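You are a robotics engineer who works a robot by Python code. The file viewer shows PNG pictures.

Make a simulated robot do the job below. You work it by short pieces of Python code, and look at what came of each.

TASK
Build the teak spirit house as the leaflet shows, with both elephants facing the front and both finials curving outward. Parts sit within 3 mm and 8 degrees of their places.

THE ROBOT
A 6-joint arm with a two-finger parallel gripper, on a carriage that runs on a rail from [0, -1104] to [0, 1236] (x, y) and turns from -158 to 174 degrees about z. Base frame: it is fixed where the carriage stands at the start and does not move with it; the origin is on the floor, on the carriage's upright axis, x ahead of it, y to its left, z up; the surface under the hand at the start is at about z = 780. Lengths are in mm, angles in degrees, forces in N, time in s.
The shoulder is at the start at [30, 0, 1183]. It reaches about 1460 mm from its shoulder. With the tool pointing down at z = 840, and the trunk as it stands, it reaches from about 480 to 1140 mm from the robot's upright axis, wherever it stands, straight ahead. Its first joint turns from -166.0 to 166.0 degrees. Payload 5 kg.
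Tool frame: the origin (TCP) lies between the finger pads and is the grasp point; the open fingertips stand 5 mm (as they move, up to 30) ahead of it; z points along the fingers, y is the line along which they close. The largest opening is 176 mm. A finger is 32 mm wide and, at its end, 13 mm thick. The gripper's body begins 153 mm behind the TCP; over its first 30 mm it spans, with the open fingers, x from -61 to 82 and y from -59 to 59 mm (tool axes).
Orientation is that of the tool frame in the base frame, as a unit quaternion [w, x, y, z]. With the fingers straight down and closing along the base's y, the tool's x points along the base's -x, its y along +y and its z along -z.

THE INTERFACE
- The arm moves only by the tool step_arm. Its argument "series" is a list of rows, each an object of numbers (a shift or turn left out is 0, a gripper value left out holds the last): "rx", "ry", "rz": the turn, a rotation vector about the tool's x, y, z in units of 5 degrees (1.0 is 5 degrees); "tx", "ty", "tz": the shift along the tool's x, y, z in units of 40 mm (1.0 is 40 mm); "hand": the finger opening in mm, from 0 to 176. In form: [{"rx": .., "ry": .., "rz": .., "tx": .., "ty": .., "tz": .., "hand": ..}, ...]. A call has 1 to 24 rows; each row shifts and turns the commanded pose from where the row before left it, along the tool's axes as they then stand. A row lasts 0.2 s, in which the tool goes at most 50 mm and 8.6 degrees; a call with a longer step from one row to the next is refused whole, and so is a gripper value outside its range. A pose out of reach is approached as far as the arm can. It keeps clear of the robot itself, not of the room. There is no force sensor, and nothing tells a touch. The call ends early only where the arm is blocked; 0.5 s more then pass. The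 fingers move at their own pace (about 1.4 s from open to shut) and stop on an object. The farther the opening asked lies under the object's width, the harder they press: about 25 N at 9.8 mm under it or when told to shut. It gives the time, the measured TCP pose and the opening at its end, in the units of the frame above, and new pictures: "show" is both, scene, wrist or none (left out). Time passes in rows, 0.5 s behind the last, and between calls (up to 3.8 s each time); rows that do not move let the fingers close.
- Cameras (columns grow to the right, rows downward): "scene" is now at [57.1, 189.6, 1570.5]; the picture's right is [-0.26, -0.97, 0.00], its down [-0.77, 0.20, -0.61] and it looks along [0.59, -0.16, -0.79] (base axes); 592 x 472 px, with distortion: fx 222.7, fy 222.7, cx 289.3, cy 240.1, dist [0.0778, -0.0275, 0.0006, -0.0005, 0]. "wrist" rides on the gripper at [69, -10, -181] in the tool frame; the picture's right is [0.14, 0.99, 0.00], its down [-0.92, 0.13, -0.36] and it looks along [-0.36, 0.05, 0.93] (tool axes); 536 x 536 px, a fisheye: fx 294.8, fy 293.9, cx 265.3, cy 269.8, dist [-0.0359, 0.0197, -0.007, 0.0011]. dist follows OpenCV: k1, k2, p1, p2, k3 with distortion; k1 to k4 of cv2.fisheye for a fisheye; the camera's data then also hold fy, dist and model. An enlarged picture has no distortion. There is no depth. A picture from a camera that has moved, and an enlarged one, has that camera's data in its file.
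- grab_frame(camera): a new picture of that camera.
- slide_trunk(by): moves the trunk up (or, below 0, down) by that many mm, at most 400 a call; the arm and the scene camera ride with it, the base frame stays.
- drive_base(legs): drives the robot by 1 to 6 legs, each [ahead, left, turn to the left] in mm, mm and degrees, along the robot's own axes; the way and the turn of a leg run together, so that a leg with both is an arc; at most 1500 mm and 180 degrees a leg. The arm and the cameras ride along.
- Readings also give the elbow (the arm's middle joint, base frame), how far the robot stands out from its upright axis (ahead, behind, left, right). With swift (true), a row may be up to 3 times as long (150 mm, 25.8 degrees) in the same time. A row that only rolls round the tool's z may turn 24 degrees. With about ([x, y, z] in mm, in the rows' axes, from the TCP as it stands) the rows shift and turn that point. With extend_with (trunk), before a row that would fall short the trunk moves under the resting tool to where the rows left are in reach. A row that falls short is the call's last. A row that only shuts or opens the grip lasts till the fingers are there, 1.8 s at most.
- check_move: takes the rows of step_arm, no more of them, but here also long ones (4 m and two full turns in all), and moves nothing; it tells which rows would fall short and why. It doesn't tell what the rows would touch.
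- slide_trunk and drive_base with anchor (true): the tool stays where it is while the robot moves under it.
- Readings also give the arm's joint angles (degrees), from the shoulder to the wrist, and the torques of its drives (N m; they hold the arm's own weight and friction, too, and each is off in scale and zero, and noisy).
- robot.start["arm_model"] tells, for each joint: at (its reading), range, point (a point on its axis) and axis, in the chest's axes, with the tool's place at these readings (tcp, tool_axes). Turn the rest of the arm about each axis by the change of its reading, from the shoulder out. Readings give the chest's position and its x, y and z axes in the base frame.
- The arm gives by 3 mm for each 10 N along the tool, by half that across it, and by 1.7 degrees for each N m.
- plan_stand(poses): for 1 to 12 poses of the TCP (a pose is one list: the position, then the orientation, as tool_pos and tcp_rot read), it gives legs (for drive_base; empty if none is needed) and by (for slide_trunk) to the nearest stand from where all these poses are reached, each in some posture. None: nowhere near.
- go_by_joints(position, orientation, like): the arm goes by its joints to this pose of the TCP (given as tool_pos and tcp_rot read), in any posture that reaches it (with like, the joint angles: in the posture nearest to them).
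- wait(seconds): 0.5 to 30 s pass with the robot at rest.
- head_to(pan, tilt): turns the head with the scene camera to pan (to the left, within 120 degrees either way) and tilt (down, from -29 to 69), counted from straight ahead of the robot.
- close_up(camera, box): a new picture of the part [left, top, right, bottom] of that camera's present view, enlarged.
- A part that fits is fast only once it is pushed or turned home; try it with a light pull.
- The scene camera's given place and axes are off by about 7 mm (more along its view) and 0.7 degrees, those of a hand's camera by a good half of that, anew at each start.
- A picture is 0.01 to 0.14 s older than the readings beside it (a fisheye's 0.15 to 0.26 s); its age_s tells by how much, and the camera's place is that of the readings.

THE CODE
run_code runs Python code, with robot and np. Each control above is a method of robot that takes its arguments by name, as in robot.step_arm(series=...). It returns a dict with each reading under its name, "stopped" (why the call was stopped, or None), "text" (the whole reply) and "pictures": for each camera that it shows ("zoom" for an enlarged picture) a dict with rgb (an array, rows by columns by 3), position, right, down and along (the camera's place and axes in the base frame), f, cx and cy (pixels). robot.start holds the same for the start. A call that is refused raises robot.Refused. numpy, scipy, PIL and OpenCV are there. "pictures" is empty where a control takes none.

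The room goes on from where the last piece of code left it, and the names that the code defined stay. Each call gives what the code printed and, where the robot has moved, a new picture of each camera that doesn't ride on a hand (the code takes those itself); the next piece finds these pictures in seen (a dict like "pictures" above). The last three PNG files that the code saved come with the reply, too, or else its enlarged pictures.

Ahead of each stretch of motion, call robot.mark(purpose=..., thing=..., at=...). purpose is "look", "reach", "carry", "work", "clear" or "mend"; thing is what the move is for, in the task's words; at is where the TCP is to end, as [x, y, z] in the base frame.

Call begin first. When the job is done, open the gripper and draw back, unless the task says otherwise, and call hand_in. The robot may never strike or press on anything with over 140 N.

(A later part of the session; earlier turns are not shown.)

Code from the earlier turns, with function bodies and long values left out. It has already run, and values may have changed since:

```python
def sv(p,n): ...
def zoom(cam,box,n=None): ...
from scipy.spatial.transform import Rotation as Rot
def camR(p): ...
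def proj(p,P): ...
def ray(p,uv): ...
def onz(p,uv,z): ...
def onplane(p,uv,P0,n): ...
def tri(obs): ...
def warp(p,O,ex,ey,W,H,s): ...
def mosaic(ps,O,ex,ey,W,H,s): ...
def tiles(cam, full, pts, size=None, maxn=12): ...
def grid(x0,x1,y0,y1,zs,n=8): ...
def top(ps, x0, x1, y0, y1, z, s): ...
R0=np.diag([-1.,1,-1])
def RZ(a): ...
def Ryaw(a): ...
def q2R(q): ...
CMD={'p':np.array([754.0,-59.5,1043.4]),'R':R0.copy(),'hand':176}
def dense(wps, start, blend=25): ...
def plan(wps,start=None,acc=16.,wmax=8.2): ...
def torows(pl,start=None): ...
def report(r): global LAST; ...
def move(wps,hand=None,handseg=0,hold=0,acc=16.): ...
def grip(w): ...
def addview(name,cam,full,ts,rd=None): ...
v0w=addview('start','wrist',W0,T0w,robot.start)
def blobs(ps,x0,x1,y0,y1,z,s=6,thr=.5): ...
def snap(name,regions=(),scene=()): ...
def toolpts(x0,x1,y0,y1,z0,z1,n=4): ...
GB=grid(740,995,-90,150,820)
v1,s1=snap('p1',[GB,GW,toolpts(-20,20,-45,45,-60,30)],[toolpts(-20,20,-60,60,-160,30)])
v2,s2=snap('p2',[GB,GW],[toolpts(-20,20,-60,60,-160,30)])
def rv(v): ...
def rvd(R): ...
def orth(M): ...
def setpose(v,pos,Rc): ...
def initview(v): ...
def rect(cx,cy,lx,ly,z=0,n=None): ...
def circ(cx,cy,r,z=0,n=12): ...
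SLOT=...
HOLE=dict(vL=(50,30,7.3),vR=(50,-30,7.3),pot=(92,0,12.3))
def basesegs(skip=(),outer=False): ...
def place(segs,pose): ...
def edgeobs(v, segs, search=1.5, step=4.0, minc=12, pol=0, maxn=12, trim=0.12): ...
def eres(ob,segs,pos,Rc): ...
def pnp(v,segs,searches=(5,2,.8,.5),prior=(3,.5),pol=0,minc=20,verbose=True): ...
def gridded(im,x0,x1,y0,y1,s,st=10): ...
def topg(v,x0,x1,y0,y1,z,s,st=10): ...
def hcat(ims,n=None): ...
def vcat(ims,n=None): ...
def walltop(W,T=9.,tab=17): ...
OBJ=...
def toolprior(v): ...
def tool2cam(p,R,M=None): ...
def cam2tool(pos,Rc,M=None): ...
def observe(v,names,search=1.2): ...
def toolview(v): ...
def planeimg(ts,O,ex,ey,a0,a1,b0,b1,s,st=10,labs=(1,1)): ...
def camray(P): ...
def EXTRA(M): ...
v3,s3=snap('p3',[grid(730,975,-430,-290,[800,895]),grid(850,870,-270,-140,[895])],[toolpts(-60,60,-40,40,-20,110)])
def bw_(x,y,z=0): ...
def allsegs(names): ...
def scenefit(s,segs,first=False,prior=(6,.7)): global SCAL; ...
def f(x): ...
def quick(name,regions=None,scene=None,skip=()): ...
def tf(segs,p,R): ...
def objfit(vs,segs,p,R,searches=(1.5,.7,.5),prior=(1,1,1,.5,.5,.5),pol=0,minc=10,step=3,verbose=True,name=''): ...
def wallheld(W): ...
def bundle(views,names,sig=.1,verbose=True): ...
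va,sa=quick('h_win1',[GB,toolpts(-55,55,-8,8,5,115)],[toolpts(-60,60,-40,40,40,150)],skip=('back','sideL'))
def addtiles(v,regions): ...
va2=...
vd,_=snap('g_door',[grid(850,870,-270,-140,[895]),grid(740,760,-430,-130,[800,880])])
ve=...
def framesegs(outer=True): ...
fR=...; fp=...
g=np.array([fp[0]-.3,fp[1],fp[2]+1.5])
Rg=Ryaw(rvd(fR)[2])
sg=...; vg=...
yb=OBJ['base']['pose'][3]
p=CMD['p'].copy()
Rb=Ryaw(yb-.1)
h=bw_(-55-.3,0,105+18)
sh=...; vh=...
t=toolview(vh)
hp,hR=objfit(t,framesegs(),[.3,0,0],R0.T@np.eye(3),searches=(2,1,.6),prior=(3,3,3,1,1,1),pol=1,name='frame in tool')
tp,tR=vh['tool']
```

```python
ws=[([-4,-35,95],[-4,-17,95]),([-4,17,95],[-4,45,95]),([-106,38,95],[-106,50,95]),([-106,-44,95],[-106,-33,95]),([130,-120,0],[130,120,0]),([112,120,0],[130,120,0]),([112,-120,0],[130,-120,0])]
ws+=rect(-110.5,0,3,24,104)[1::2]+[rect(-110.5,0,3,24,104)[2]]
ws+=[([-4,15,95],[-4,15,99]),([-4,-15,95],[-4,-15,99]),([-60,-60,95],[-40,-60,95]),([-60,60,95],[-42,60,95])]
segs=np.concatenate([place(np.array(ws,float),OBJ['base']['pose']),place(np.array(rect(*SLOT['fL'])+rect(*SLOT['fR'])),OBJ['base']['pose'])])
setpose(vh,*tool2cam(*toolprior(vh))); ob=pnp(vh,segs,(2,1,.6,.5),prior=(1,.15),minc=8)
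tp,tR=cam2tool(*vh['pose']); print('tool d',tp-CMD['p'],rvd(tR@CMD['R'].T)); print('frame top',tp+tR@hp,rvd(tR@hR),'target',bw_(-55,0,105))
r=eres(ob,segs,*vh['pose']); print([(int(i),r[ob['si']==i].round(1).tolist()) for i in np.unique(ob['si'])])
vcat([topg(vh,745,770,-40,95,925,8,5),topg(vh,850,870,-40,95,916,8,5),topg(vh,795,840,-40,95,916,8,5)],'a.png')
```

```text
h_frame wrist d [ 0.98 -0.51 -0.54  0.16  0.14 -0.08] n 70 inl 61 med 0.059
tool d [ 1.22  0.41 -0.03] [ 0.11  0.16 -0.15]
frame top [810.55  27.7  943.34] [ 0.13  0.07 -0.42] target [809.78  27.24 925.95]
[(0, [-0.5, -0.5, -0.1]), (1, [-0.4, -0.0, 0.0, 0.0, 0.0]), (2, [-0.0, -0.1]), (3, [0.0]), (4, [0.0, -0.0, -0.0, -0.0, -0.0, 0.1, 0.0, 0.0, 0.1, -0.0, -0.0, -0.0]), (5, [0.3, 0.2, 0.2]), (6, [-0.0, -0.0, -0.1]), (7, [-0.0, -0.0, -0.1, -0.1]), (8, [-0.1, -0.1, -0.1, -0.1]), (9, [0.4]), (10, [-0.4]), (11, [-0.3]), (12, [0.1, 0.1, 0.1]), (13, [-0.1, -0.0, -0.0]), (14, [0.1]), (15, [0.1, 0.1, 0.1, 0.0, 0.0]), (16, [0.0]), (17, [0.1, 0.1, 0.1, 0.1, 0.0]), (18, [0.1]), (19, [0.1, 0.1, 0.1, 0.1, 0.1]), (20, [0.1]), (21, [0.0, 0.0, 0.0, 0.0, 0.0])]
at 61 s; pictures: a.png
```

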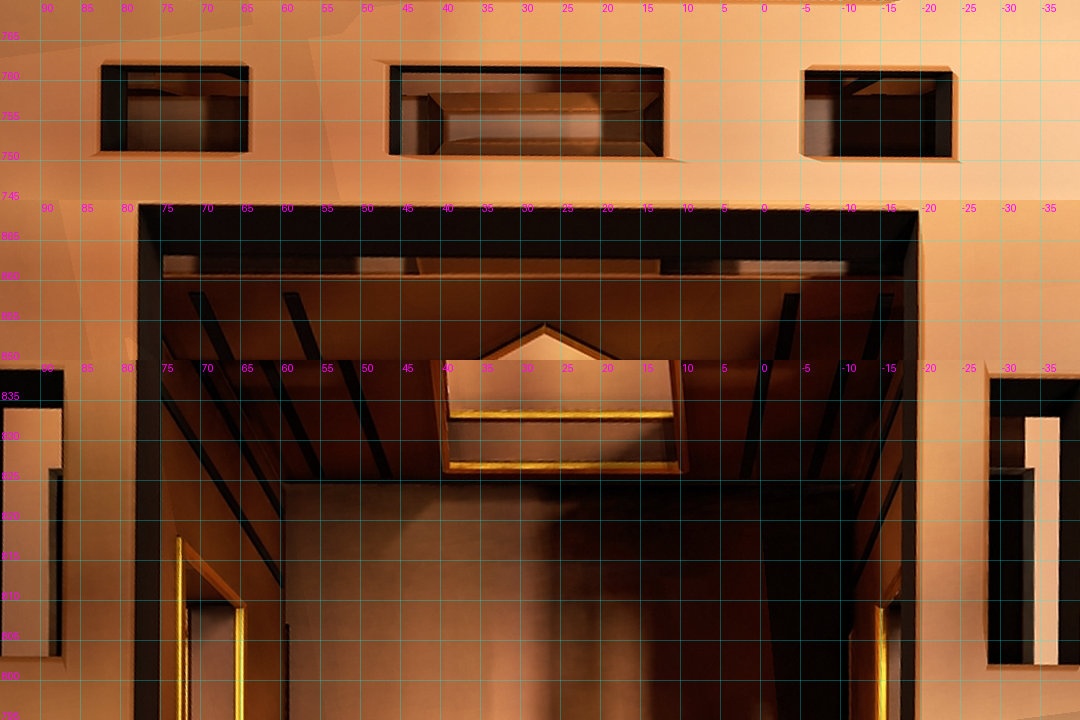

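```python
robot.mark(purpose='work',thing='ceiling frame',at=list(np.round(bw_(-55,0,105.5),1)))
p=CMD['p']+[-.8,-.45,0]; R=RZ(.42)@CMD['R']
move([([p[0],p[1],938],R,5,2),([p[0],p[1],923.3],R,4)],hold=2)
vi,si=snap('in_frame',[GB,toolpts(-75,75,-75,75,0,10),grid(740,760,-430,-130,[800,880])],[toolpts(-80,80,-80,80,0,60)])
initview(vi); setpose(vi,*tool2cam(*toolprior(vi)))
t=toolview(vi); hp,hR=objfit(t,framesegs(),hp,hR,searches=(1,.6),prior=(3,3,3,1,1,1),pol=1,name='frame in tool')
sv(si['tiles'][0],'a.png'); planeimg(t['tiles'],[0,0,.6],[0,1,0],[1,0,0],-80,80,-80,80,6,0).save('b.png')
```

```text
t 62.2 pos [810.0, 27.2, 926.3] dpos [1.32 0.41 3.  ] drot [-0.    0.11 -0.1 ] w 145.7 tq [-0.26, -74.82, -4.44, -19.02, 0.39, -0.63, -0.12] 
frame in tool p [0.1  0.07 0.63] rot [0.13 0.01 0.03] n 115 inl 106 sd [0.02 0.02 0.06 0.07 0.06 0.02]
at 62 s; pictures: scene, a.png, b.png
```

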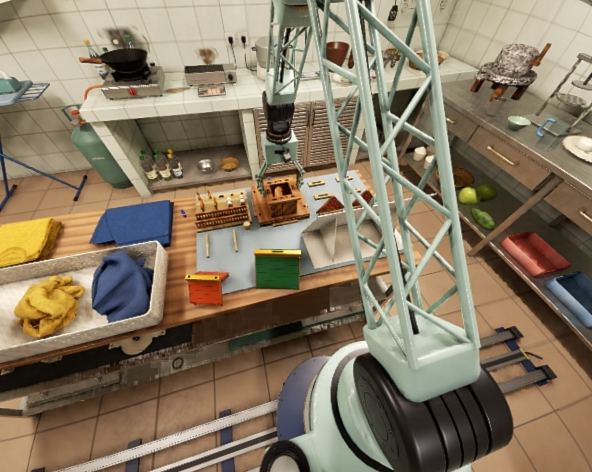

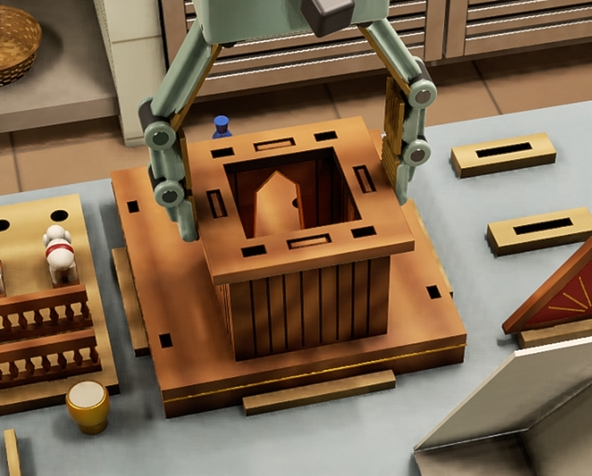

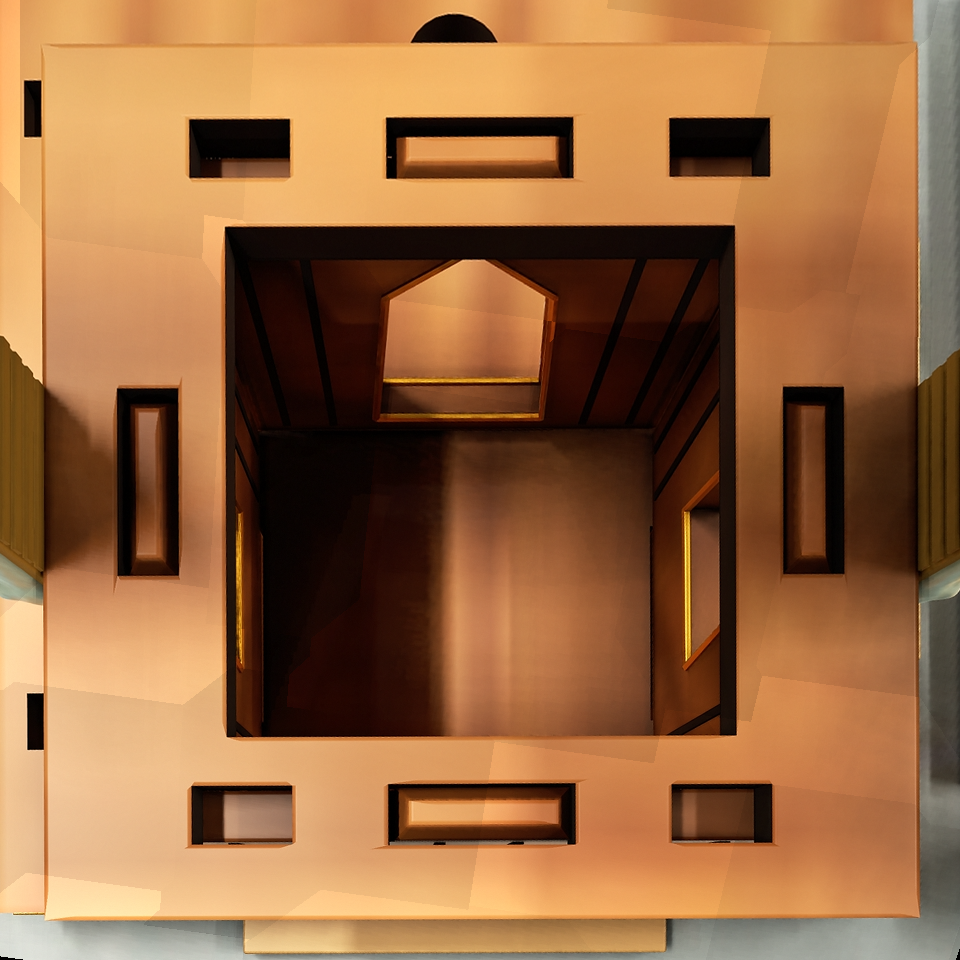

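```python
for v in (vd,vi): setpose(v,*tool2cam(*toolprior(v)))
def gablesegs(H=84.,W=146,a=4.6,T=9.):
    # origin at the middle of the apex's flat; x thickness, y width, z up
    t=T/2; s=rect(0,0,T,2*a)
    for sx in (t,-t):
        for sy in (1,-1): s.append(([sx,sy*a,0],[sx,sy*W/2,-(H-3)]))
    for sy in (1,-1): s.append(([-t,sy*W/2,-(H-3)],[t,sy*W/2,-(H-3)]))
    return np.array(s,float)
hcat([planeimg(ve['tiles'],[753.2,0,0],[0,1,0],[0,0,-1],-285,-120,-900,-785,4,labs=(1,-1)),planeimg(vd['tiles'],[753.2,0,0],[0,1,0],[0,0,-1],-285,-120,-900,-785,4,labs=(1,-1))],'a.png')
vcat([topg(v,735,765,-445,-120,880,4,10) for v in (v1,v2,vd,ve,va2,vi)],'b.png')
```

```text
at 62 s; pictures: a.png, b.png
```

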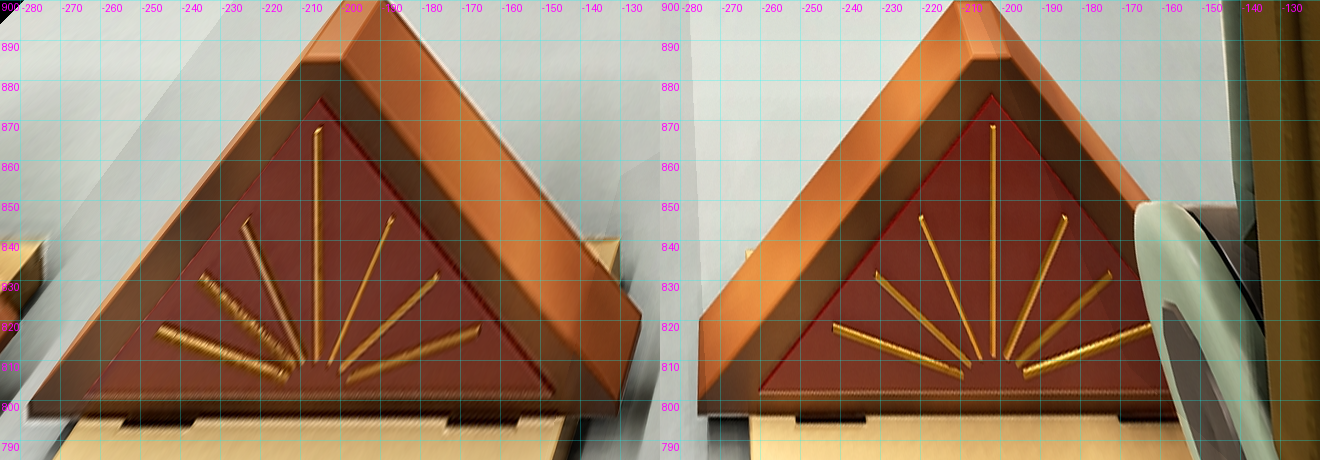

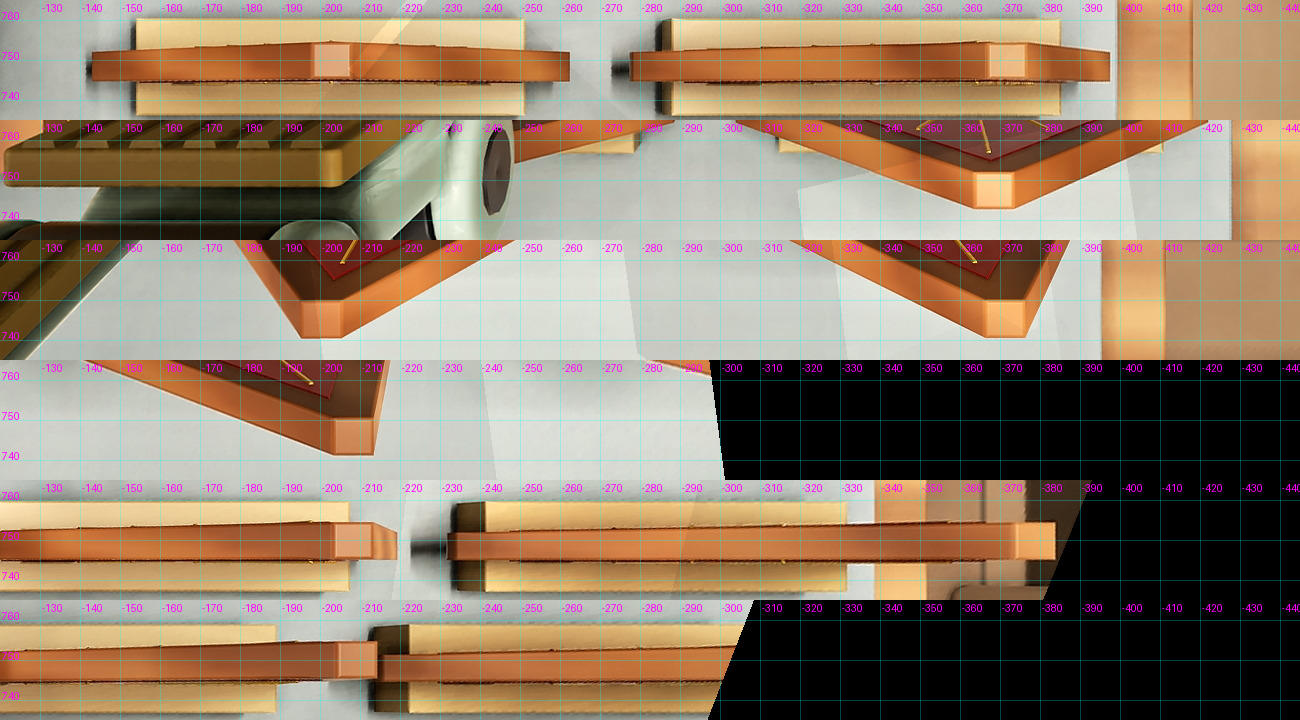

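```python
GS=gablesegs(88.7)
g1p,_=objfit([v1,vd,ve,va2],GS,[749.8,-202.8,887.5],np.eye(3),searches=(1.5,1,.6),prior=(2,2,2,.02,.02,.1),name='gable1')
g2p,_=objfit([v1,v2,v3,vd,va2],GS,[749.8,-367.8,887.5],np.eye(3),searches=(1.5,1,.6),prior=(2,2,2,.02,.02,.1),name='gable2')
p=CMD['p'].copy()
robot.mark(purpose='clear',thing='ceiling frame',at=[round(p[0],1),round(p[1],1),975])
grip(168)
g=np.array([g1p[0]-.6,g1p[1]+.1,g1p[2]-3]); Rg=Ryaw(90.05)
robot.mark(purpose='reach',thing='gable',at=list(np.round(g,1)))
move([([p[0],p[1],960],CMD['R'],40,10),([795,-40,985],Ryaw(20),48,40),([g[0],g[1],965],Rg,48,30),(g,Rg,25)],hand=36,handseg=2,hold=2)
vj,_=snap('g_gab1',[grid(740,760,-280,-130,[800,890]),grid(740,760,-440,-290,[800,890]),grid(845,985,-410,-160,[799])])
initview(vj); setpose(vj,*tool2cam(*toolprior(vj)))
t=toolview(vj); planeimg(t['tiles'],[0,0,-2.5],[1,0,0],[0,1,0],-70,80,-25,25,8,5).save('b.png'); sv(vj['full'],'a.png')
hp,hR=objfit(t,GS,[0,0,-2.5],Rg.T,searches=(1.5,1,.6),prior=(2,2,2,.2,.2,.3),name='gable in tool')
```

```text
gable1 p [ 749.82 -203.02  887.9 ] rot [ 0.01  0.01 -0.03] n 214 inl 185 sd [0.02 0.04 0.04 0.02 0.02 0.02]
gable2 p [ 749.72 -367.75  887.61] rot [-0.    0.01 -0.05] n 273 inl 181 sd [0.02 0.03 0.04 0.02 0.02 0.02]
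t 63.0 pos [809.7, 26.6, 924.0] dpos [ 1.02 -0.19  0.7 ] drot [ 0.   0.  -0.1] w 167.3 tq [-0.4, -79.16, -4.69, -20.39, 0.36, -0.45, -0.09] 
t 67.1 pos [748.8, -201.9, 885.5] dpos [-0.42  1.02  0.6 ] drot [ 0.    0.   -0.21] w 36.3 tq [-0.81, -78.44, -3.7, -18.39, 0.41, -0.36, 0.03] 
gable in tool p [ 0.52 -0.53 -3.07] rot [ 0.22  0.04 -0.2 ] n 55 inl 44 sd [0.1  0.05 0.2  0.05 0.05 0.03]
at 67 s; pictures: scene, b.png, a.png
```

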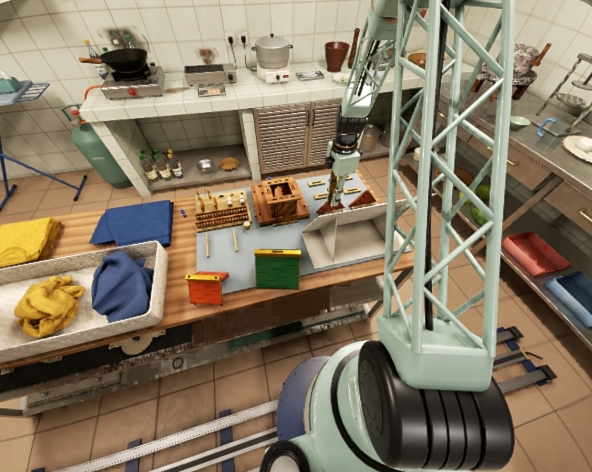

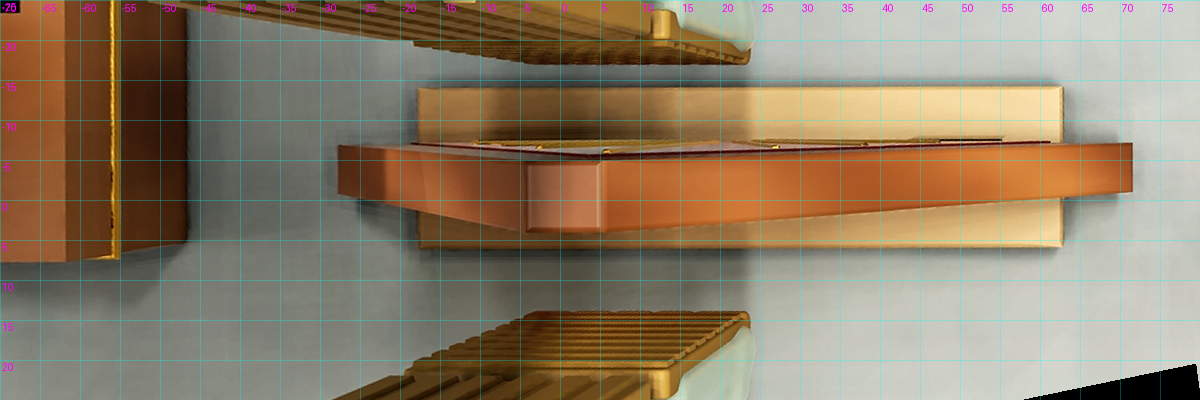

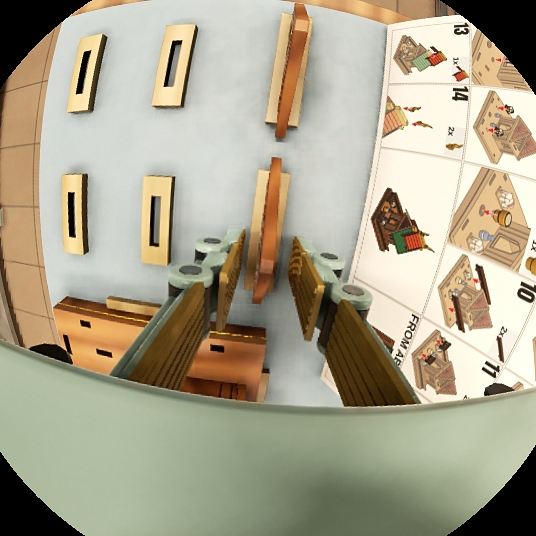

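```python
grip(0)
yb=OBJ['base']['pose'][3]
robot.mark(purpose='carry',thing='gable',at=list(np.round(bw_(-110.5,0,191.2),1)))
p=CMD['p'].copy(); Rb=Ryaw(90+yb+.05); h=bw_(-110.5-.4,.4,191.2+18)
move([(p+[0,0,18],CMD['R'],10,0),(p+[0,10,158],CMD['R'],48,50),([h[0],h[1]-25,1042],Rb,48,25),(h,Rb,15)],hold=2)
def frameplaced(skip=()):
    s=[]
    for a in (55.5,-55.5):
        if ('f' if a>0 else 'b') not in skip: s+=rect(a,0,10.2,31.2)+rect(a,40,9.8,16.8)+rect(a,-40,9.8,16.8)
        s+=rect(0,a,31.2,10.2)
    return place(np.array(s,float)+[-55,0,105],OBJ['base']['pose'])
def quick2(name,segs,regions,scene=None,prior=(1,.15)):
    v,s=snap(name,regions,scene or []); initview(v); setpose(v,*tool2cam(*toolprior(v)))
    v['ob']=pnp(v,segs,(2.5,1,.5,.5),pol=1,prior=prior)
    tp,tR=cam2tool(*v['pose']); print('tool',tp,'d',tp-CMD['p'],'rot',rvd(tR@CMD['R'].T)); v['tool']=(tp,tR)
    if s: initview(s); scenefit(s,place(basesegs(skip=('back','sideL','sideR','front','vL','vR','pot','eR','fR'),outer=True),OBJ['base']['pose']),prior=(1,.1))
    return v,s
def bsegs(*keep,outer=False): return place(basesegs(skip=[k for k in list(SLOT)+list(HOLE) if k not in keep],outer=outer),OBJ['base']['pose'])
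GH=grid(735,885,-48,102,[926])
vk,sk=quick2('h_gab1',np.concatenate([frameplaced('b'),bsegs('rR1','rR2','fR','fL')]),[GB,GH,toolpts(-75,75,-8,8,-5,90)],[toolpts(-75,75,-20,20,20,130)])
t=toolview(vk); hp,hR=objfit(t,GS,hp*[1,0,1],Rg.T,searches=(1.5,1,.6),prior=(2,2,2,.5,.5,.5),name='gable in tool')
tp,tR=vk['tool']; print('bottom',tp+tR@(hp+hR@[0,0,-89]),rvd(tR@hR),'target',bw_(-110.5,0,105))
fp,fR=objfit(vk,framesegs(),bw_(-55,0,105),np.eye(3),searches=(1,.6),prior=(3,3,3,.3,.3,1),pol=1,name='frame')
sv(vk['full'],'a.png'); sv(sk['tiles'][0],'b.png')
vcat([planeimg(t['tiles'],[0,0,-2.7],[1,0,0],[0,1,0],-70,80,-15,15,8,5),planeimg(t['tiles'],[0,0,83.3],[1,0,0],[0,1,0],-70,80,-15,15,8,5),topg(vk,740,770,-50,100,926,8,5)],'c.png')
```

```text
t 68.3 pos [748.8, -201.9, 885.4] dpos [-0.42  1.02  0.5 ] drot [ 0.    0.   -0.21] w 9.0 tq [-0.65, -77.9, -3.48, -18.66, 0.37, -0.37, -0.12] 
t 71.5 pos [755.1, 26.7, 1029.5] dpos [ 1.22 -0.94 -0.65] drot [ 0.    0.   -0.22] w 9.0 tq [-0.44, -70.65, -3.94, -23.54, 0.35, -0.57, -0.05] 
h_gab1 wrist d [ 2.4   0.95  0.49 -0.16  0.29 -0.09] n 81 inl 77 med 0.03
tool [ 756.19   27.95 1030.3 ] d [2.31 0.31 0.16] rot [-0.14  0.32 -0.17]
h_gab1 scene d [-0.66 -1.58  0.44  0.04 -0.03  0.07] n 76 inl 55 med 0.108
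gable in tool p [ 0.46  0.38 -3.2 ] rot [ 0.58  0.12 -0.01] n 43 inl 29 sd [0.11 0.06 0.24 0.07 0.06 0.04]
bottom [756.24  27.09 944.51] [-0.26 -0.26 -0.15] target [754.28  27.24 925.95]
frame p [809.83  27.24 925.8 ] rot [0.18 0.02 0.09] n 73 inl 67 sd [0.06 0.03 0.24 0.14 0.16 0.04]
at 71 s; pictures: scene, a.png, b.png, c.png
```

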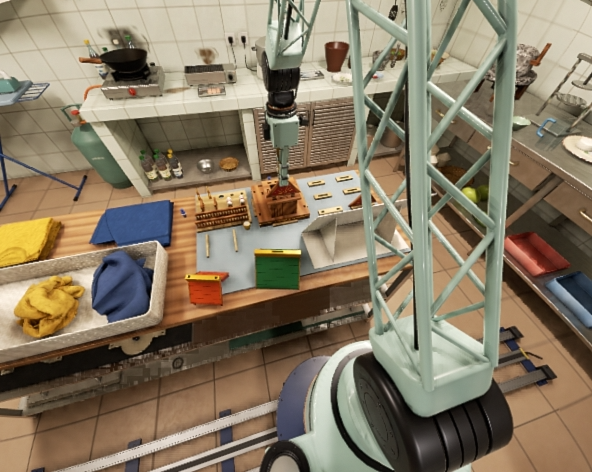

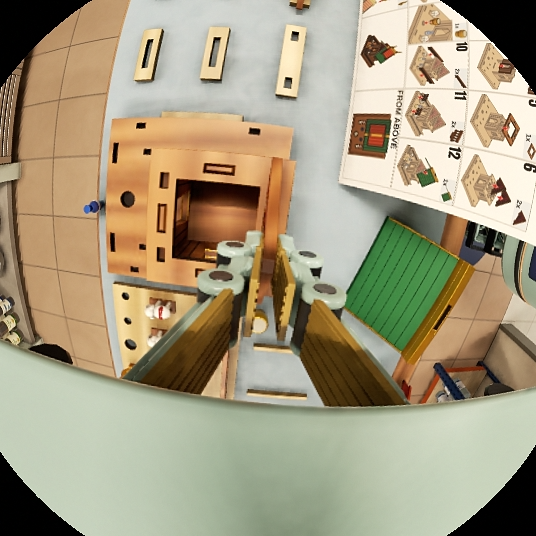

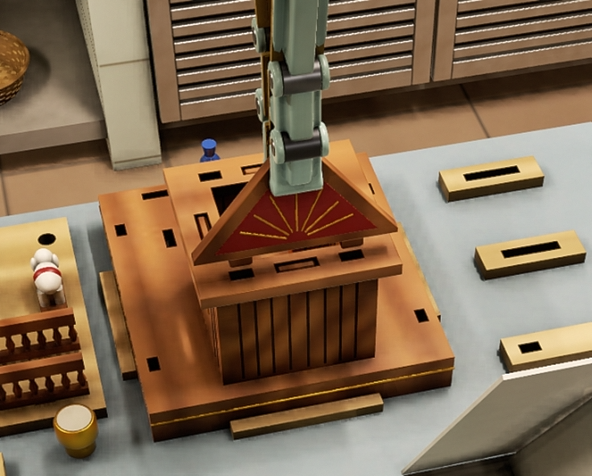

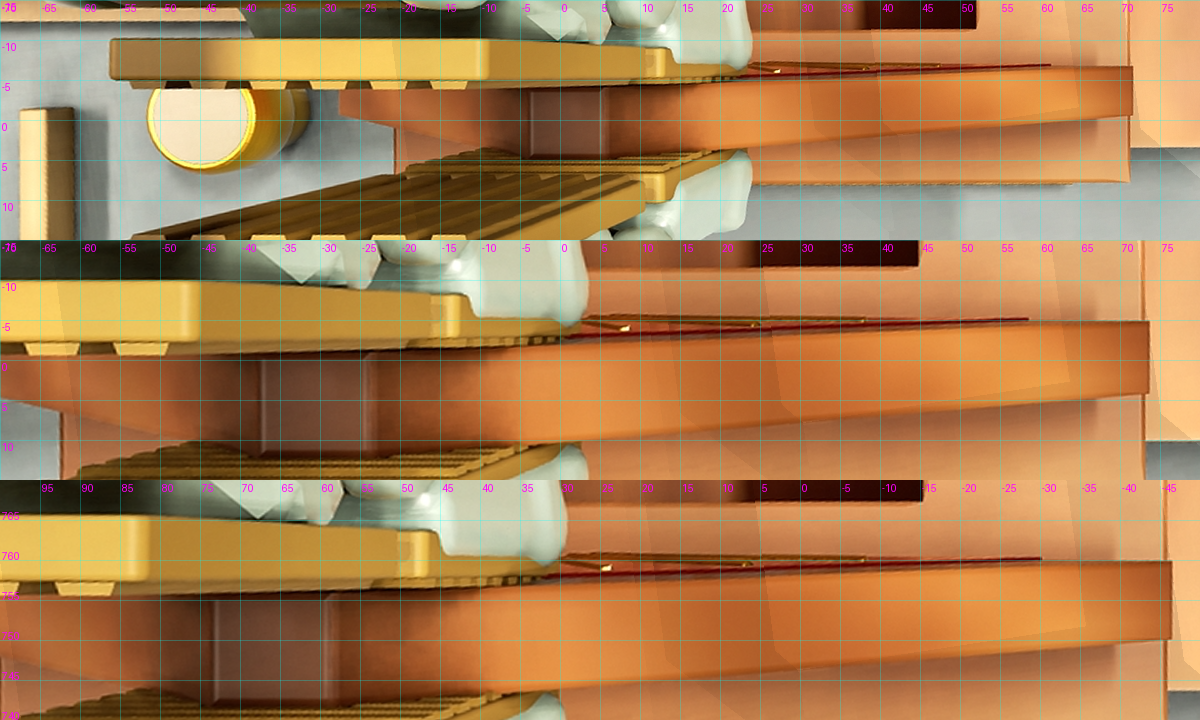

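```python
addtiles(vk,[grid(490,650,15,200,[790,900]),grid(990,1020,30,60,[790,840]),grid(870,990,170,320,[800,850])])
robot.mark(purpose='work',thing='gable',at=list(np.round(bw_(-110.5,0,191),1)))
p=CMD['p']+[-1.8,.15,0]; R=RZ(.15)@CMD['R']
move([([p[0],p[1],1025],R,5,2),([p[0],p[1],1008.8],R,4)],hold=2)
vl,sl=quick2('in_gab1',np.concatenate([frameplaced('b'),bsegs('rR1','rR2','fR','fL')]),[GB,GH],[toolpts(-75,75,-20,20,20,130)])
sv(sl['tiles'][0],'b.png')
```

```text
t 73.1 pos [753.9, 28.1, 1011.9] dpos [1.82 0.31 3.1 ] drot [ 0.    0.   -0.04] w 9.0 tq [-1.23, -63.47, -3.54, -18.51, 0.74, -0.25, -0.18] 
in_gab1 wrist d [ 1.85 -1.3   0.56  0.07  0.14  0.06] n 77 inl 75 med 0.036
tool [ 754.01   27.56 1011.93] d [ 1.94 -0.22  3.13] rot [0.1  0.12 0.14]
in_gab1 scene d [-0.62 -1.85  0.4   0.05 -0.03  0.08] n 75 inl 55 med 0.1
at 73 s; pictures: scene, b.png
```

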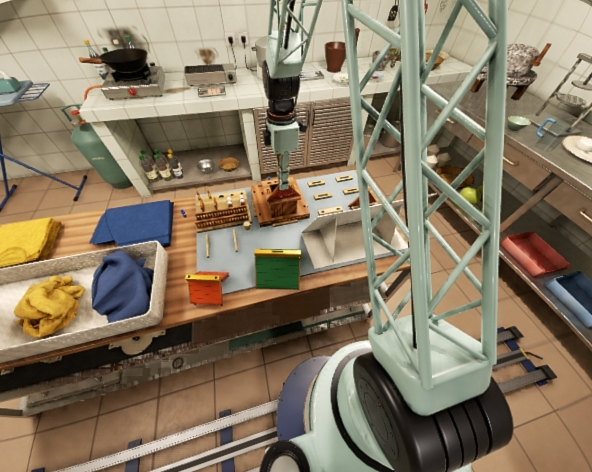

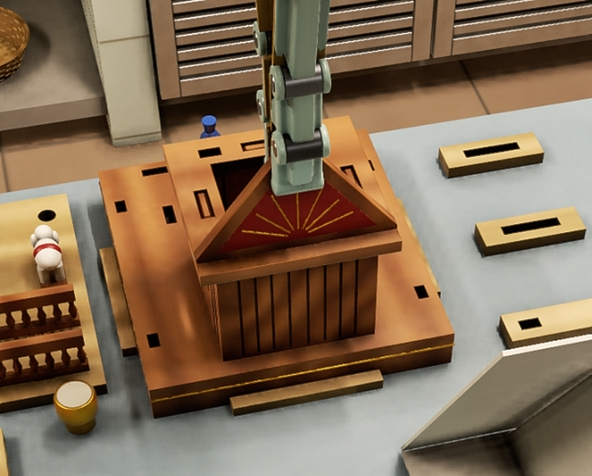

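```python
p=CMD['p'].copy()
robot.mark(purpose='clear',thing='gable',at=[round(p[0],1),round(p[1],1)-30,1045])
grip(36)
g=np.array([g2p[0]-.3,g2p[1]-.3,g2p[2]-3]); Rg=Ryaw(90.1)
robot.mark(purpose='reach',thing='gable',at=list(np.round(g,1)))
move([([p[0],p[1]-25,1050],CMD['R'],48,25),([g[0],g[1]+10,965],Rg,48,40),(g,Rg,25)],hold=2)
vm,_=snap('g_gab2',[grid(740,760,-440,-290,[800,890])])
initview(vm); setpose(vm,*tool2cam(*toolprior(vm)))
t=toolview(vm); planeimg(t['tiles'],[0,0,-2.5],[1,0,0],[0,1,0],-70,80,-25,25,8,5).save('b.png')
hp,hR=objfit(t,GS,[0,0,-2.5],Rg.T,searches=(1.5,1,.6),prior=(2,2,2,.2,.2,.3),name='gable in tool')
```

```text
t 73.9 pos [753.8, 27.6, 1008.4] dpos [ 1.72 -0.19 -0.4 ] drot [ 0.    0.   -0.04] w 36.0 tq [-0.85, -70.36, -3.71, -21.62, 0.36, -0.48, -0.08] 
t 77.8 pos [750.9, -367.3, 885.8] dpos [1.48 0.75 1.19] drot [0.   0.   0.06] w 36.0 tq [-0.78, -80.83, -3.89, -21.39, 0.37, -0.41, -0.13] 
gable in tool p [ 0.49  0.3  -3.46] rot [0.06 0.15 0.25] n 55 inl 41 sd [0.1  0.04 0.21 0.05 0.05 0.03]
at 78 s; pictures: scene, b.png
```

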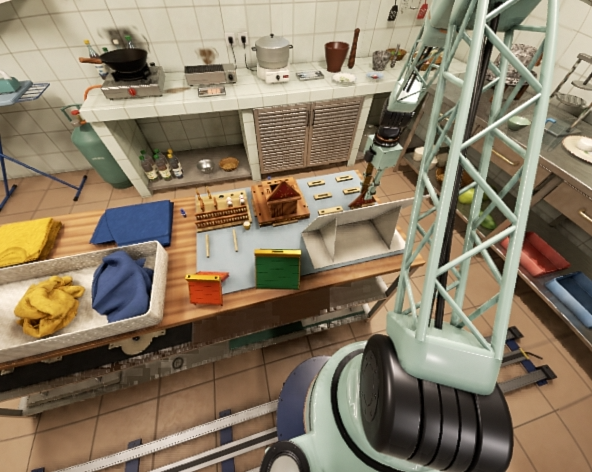

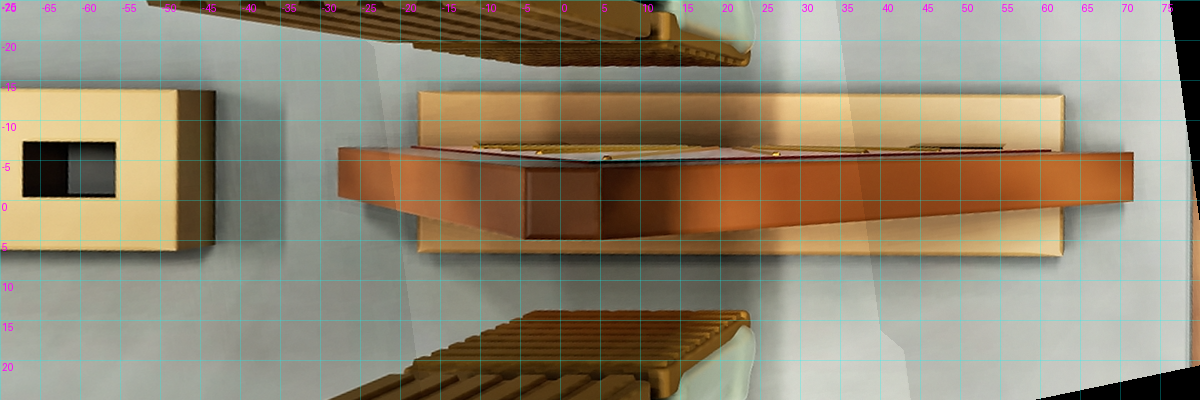

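```python
grip(0)
robot.mark(purpose='carry',thing='gable',at=list(np.round(bw_(.5,0,191),1)))
p=CMD['p'].copy(); Rb=Ryaw(90+yb+.15); h=bw_(.5-1.2,.4,191+18)
move([(p+[0,0,18],CMD['R'],10,0),(p+[0,0,60],CMD['R'],48,20),([h[0]-5,-160,1042],Rb,48,50),([h[0],h[1]-25,1042],Rb,48,25),(h,Rb,15)],hold=2)
vn,sn=quick2('h_gab2',np.concatenate([frameplaced('bf'),bsegs('rR1','rR2','fR','fL','eR','eL','pot','vR','vL')]),[GB,GH,toolpts(-75,75,-8,8,-5,90)],[toolpts(-75,75,-20,20,20,130)])
t=toolview(vn); hp,hR=objfit(t,GS,hp*[1,0,1],Rg.T,searches=(1.5,1,.6),prior=(2,2,2,.5,.5,.5),name='gable in tool')
tp,tR=vn['tool']; print('bottom',tp+tR@(hp+hR@[0,0,-89]),rvd(tR@hR),'target',bw_(.5,0,105))
sv(vn['full'],'a.png'); sv(sn['tiles'][0],'b.png')
vcat([planeimg(t['tiles'],[0,0,-2.7],[1,0,0],[0,1,0],-70,80,-15,15,8,5),planeimg(t['tiles'],[0,0,83.3],[1,0,0],[0,1,0],-70,80,-15,15,8,5),topg(vn,850,890,-50,100,926,8,5)],'c.png')
```

```text
t 78.8 pos [750.7, -366.7, 883.6] dpos [ 1.28  1.35 -1.01] drot [0.   0.   0.06] w 9.1 tq [-0.7, -82.42, -4.62, -21.59, 0.45, -0.48, -0.15] 
t 82.5 pos [864.8, 26.2, 1029.8] dpos [ 0.72 -1.45 -0.15] drot [0.   0.   0.01] w 9.1 tq [-0.35, -79.54, -3.86, -26.25, 0.44, -0.48, -0.05] 
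h_gab2 wrist d [ 0.43 -1.31  0.15 -0.06 -0.02  0.1 ] n 99 inl 96 med 0.037
tool [ 864.88   25.56 1030.08] d [ 0.8  -2.09  0.14] rot [-0.04 -0.02  0.19]
h_gab2 scene d [-0.12 -2.39  0.11  0.07 -0.03  0.09] n 64 inl 47 med 0.099
gable in tool p [ 1.19 -0.15 -4.68] rot [-0.28 -0.49 -0.02] n 45 inl 33 sd [0.1  0.06 0.2  0.07 0.06 0.04]
bottom [864.62  25.07 945.76] [0.44 0.26 0.26] target [865.28  27.25 925.95]
at 83 s; pictures: scene, a.png, b.png, c.png
```

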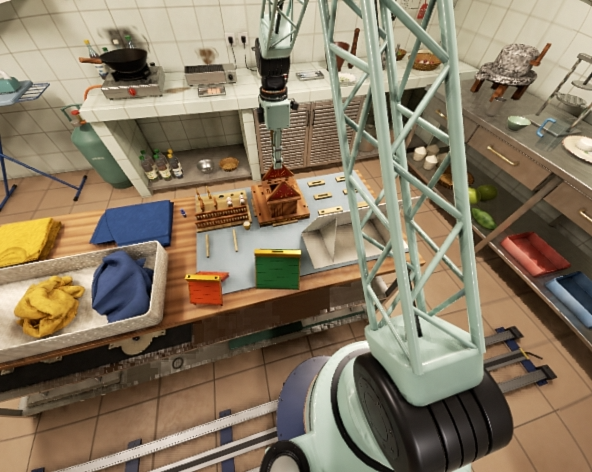

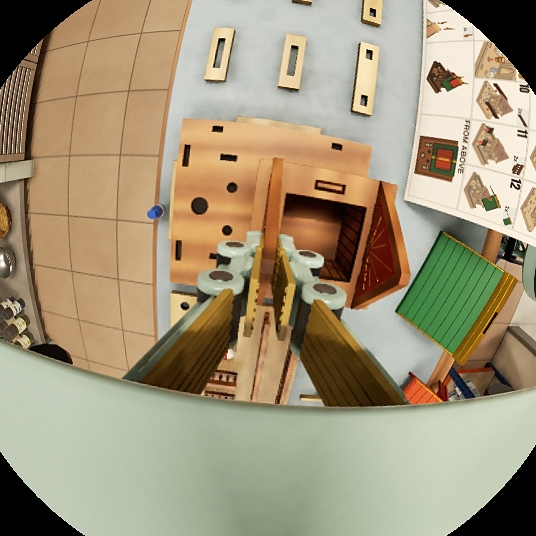

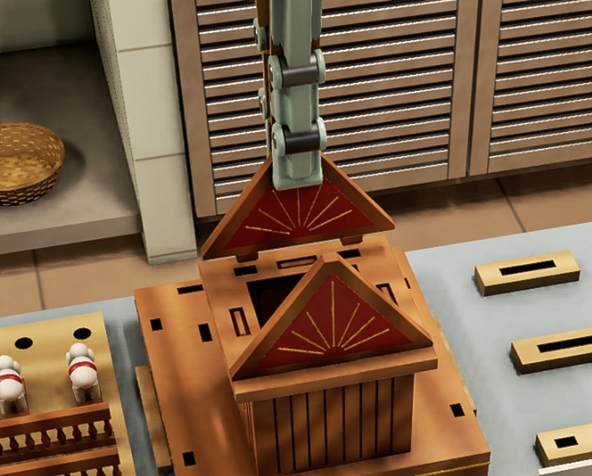

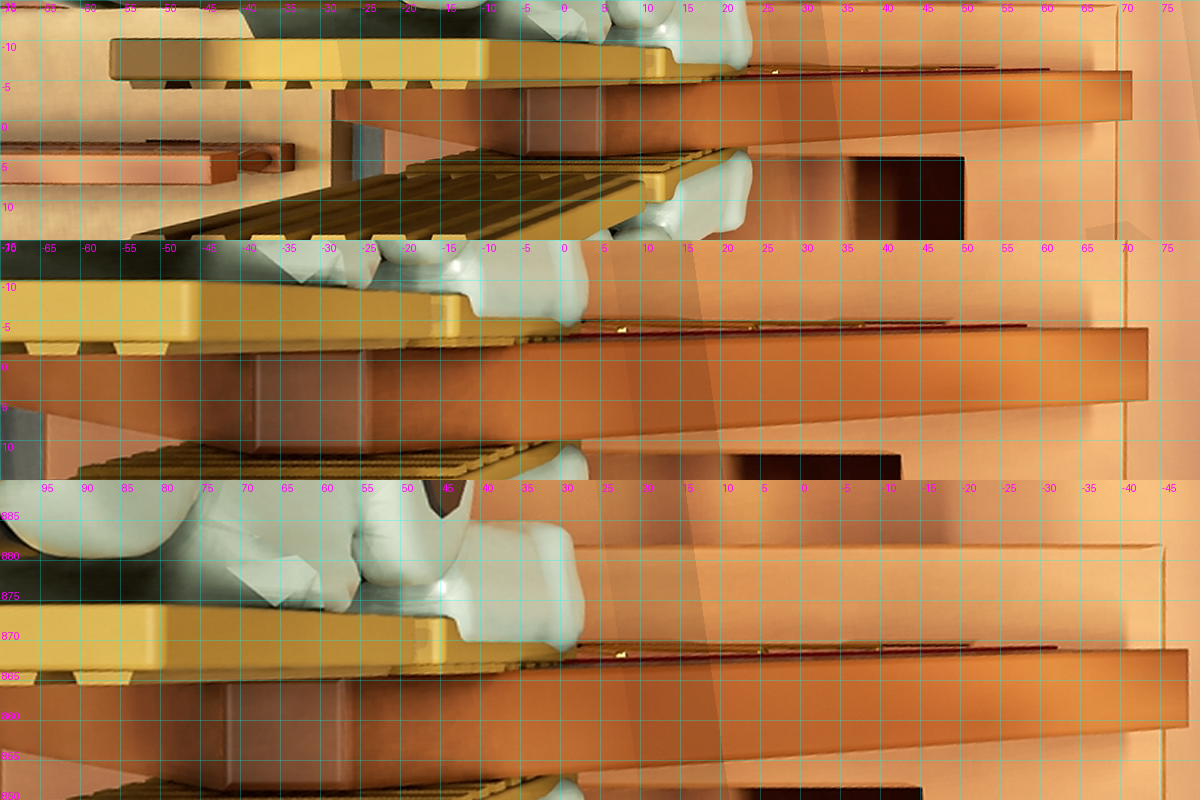

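```python
addtiles(vn,[grid(990,1020,30,60,[790,840]),grid(490,650,15,200,[790,900])])
robot.mark(purpose='work',thing='gable',at=list(np.round(bw_(.5,0,191),1)))
p=CMD['p']+[.4,2.0,0]; R=RZ(-.15)@CMD['R']
move([([p[0],p[1],1026],R,5,2),([p[0],p[1],1008.5],R,4)],hold=2)
vo,so=quick2('in_gab2',np.concatenate([frameplaced('bf'),bsegs('rR1','rR2','fR','fL','eR','eL','pot','vR','vL')]),[GB,GH,grid(990,1020,30,60,[790,840])],[toolpts(-75,75,-20,20,20,130)])
sv(so['tiles'][0],'b.png')
vcat([hcat([topg(v,985,1045,10,80,838,6,5) for v in (v0w,v1,ve)]),hcat([topg(v,985,1045,10,80,838,6,5) for v in (vk,vo,va2)])],'a.png')
```

```text
t 84.2 pos [866.5, 28.9, 1012.1] dpos [ 2.02 -0.75  3.6 ] drot [-0.08  0.08 -0.17] w 9.1 tq [-0.81, -74.69, -3.79, -23.65, 0.23, -0.5, -0.02] 
in_gab2 wrist d [-0.15 -2.41  0.33  0.3  -0.05 -0.02] n 99 inl 94 med 0.036
tool [ 865.66   27.86 1011.33] d [ 1.19 -1.79  2.83] rot [ 0.3  -0.07 -0.12]
in_gab2 scene d [-0.8  -1.94  0.23  0.06 -0.03  0.07] n 72 inl 57 med 0.086
at 84 s; pictures: scene, b.png, a.png
```

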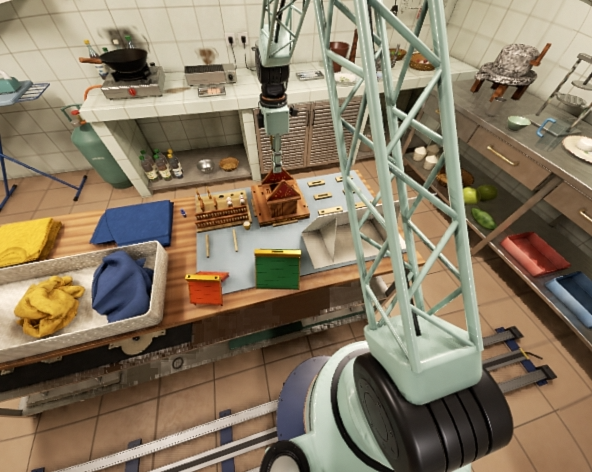

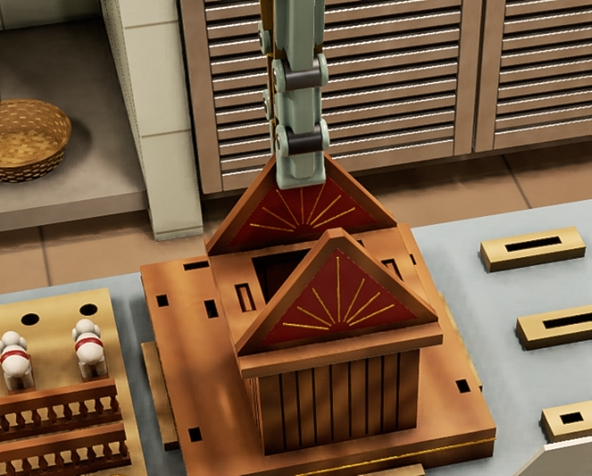

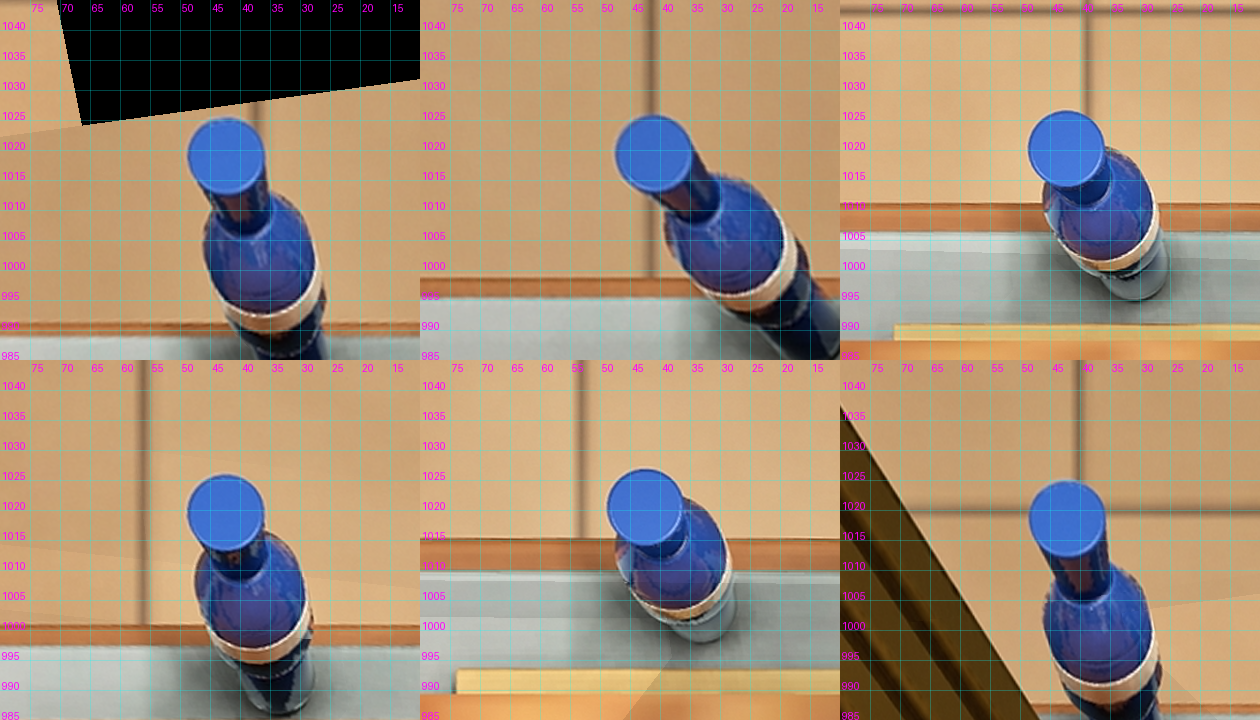

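```python
c=np.array(circ(0,0,6.3,0,16))
vs1,_=objfit([v0w,v1,ve,vk,vo,vn,va2],c,[1021.5,43,836],np.eye(3),searches=(2,1,.6),prior=(3,3,3,.01,.01,.01),name='vase1')
def sideimg(v,P,w,z0,z1,s=10,st=5):
    d=np.array(P,float)-v['pose'][0]; d[2]=0; d/=np.linalg.norm(d); ex=np.array([d[1],-d[0],0])
    return planeimg(v['tiles'],[P[0],P[1],0],ex,[0,0,-1],-w,w,-z1,-z0,s,st,labs=(1,-1))
hcat([topg(v,865,925,420,490,836,6,5) for v in (v0w,va,va2)],'a.png')
hcat([topg(v,720,770,175,230,815,6,5) for v in (v0w,va,va2,vg)],'b.png')
hcat([sideimg(v,vs1,15,775,845) for v in (v0w,v1,va2)],'c.png')
```

```text
vase1 p [1022.09   43.39  834.4 ] rot [ 0. -0.  0.] n 107 inl 89 sd [0.08 0.04 0.12 0.01 0.01 0.01]
at 84 s; pictures: a.png, b.png, c.png
```

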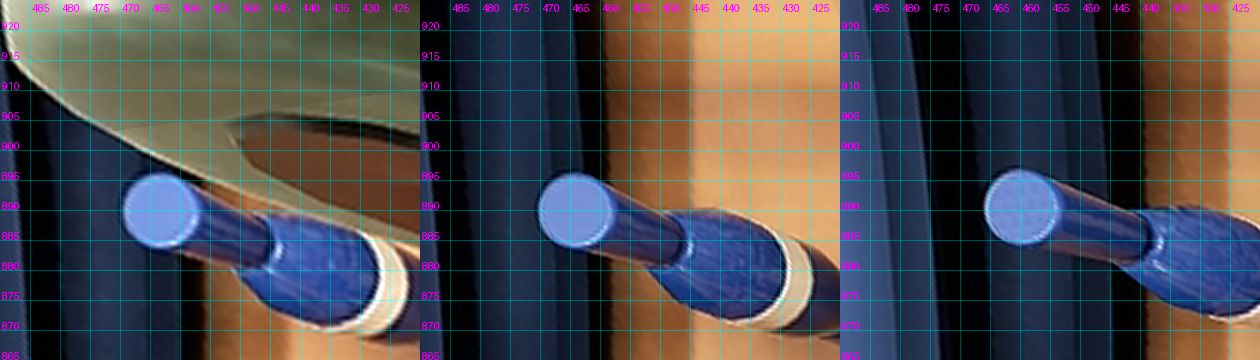

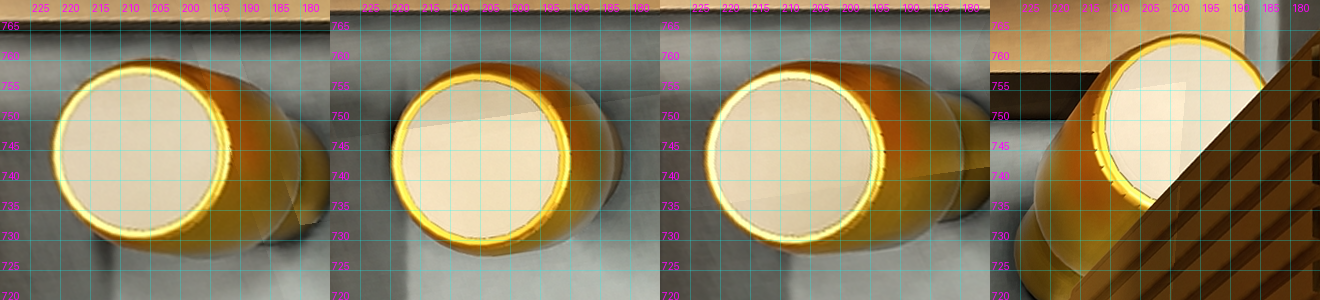

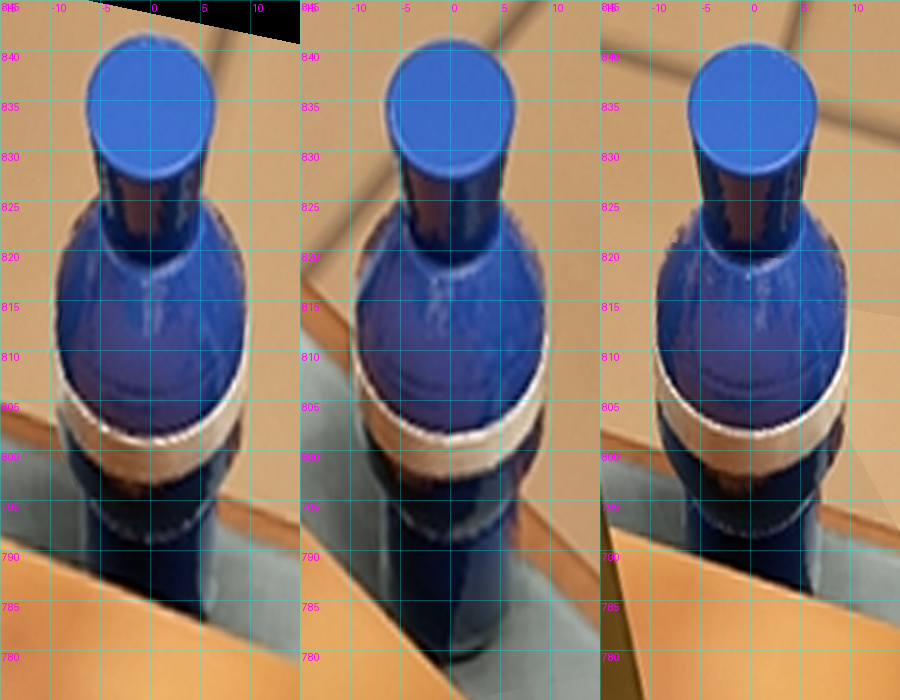

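```python
def Rtilt(psi,th): return Rot.from_euler('y',th,degrees=True).as_matrix()@Ryaw(psi)
def tcp_for(T,R,xoff=0,tip=30.3): return np.array(T,float)-R@np.array([xoff,0,tip])
vs2,_=objfit([v0w,va,va2],c,[890.5,466,833],np.eye(3),searches=(3,2,1,.6),prior=(3,3,3,.01,.01,.01),name='vase2')
Rv=Rtilt(0,15); g=tcp_for([vs1[0],vs1[1],807],Rv,-4); print(g)
wps=[([CMD['p'][0],CMD['p'][1],1052],CMD['R'],48,15),([955,35,1040],Rtilt(35,8),48,40),(g+[3,0,60],Rv,48,30),(g,Rv,20)]
rows=torows(plan(wps)); print(len(rows))
def chk(wps):
    p,R=CMD['p'],CMD['R']; pl=[(np.array(w[0],float),w[1],0) for w in wps]
    print(robot.check_move(series=torows(pl))['text'])
g2=tcp_for([vs2[0],vs2[1],804],Rv,-4)
chk(wps+[(g+[0,0,100],Rv),(g2+[0,0,100],Rv),(g2,Rv)])
hcat([topg(va,850,930,430,520,z,5,10) for z in (783,800)],'a.png')
```

```text
vase2 p [895.   476.54 826.26] rot [ 0. -0. -0.] n 48 inl 31 sd [0.16 0.45 0.31 0.01 0.01 0.01]
[1026.07   43.39  837.3 ]
18
every row is in reach
at 84 s; pictures: scene, a.png
```

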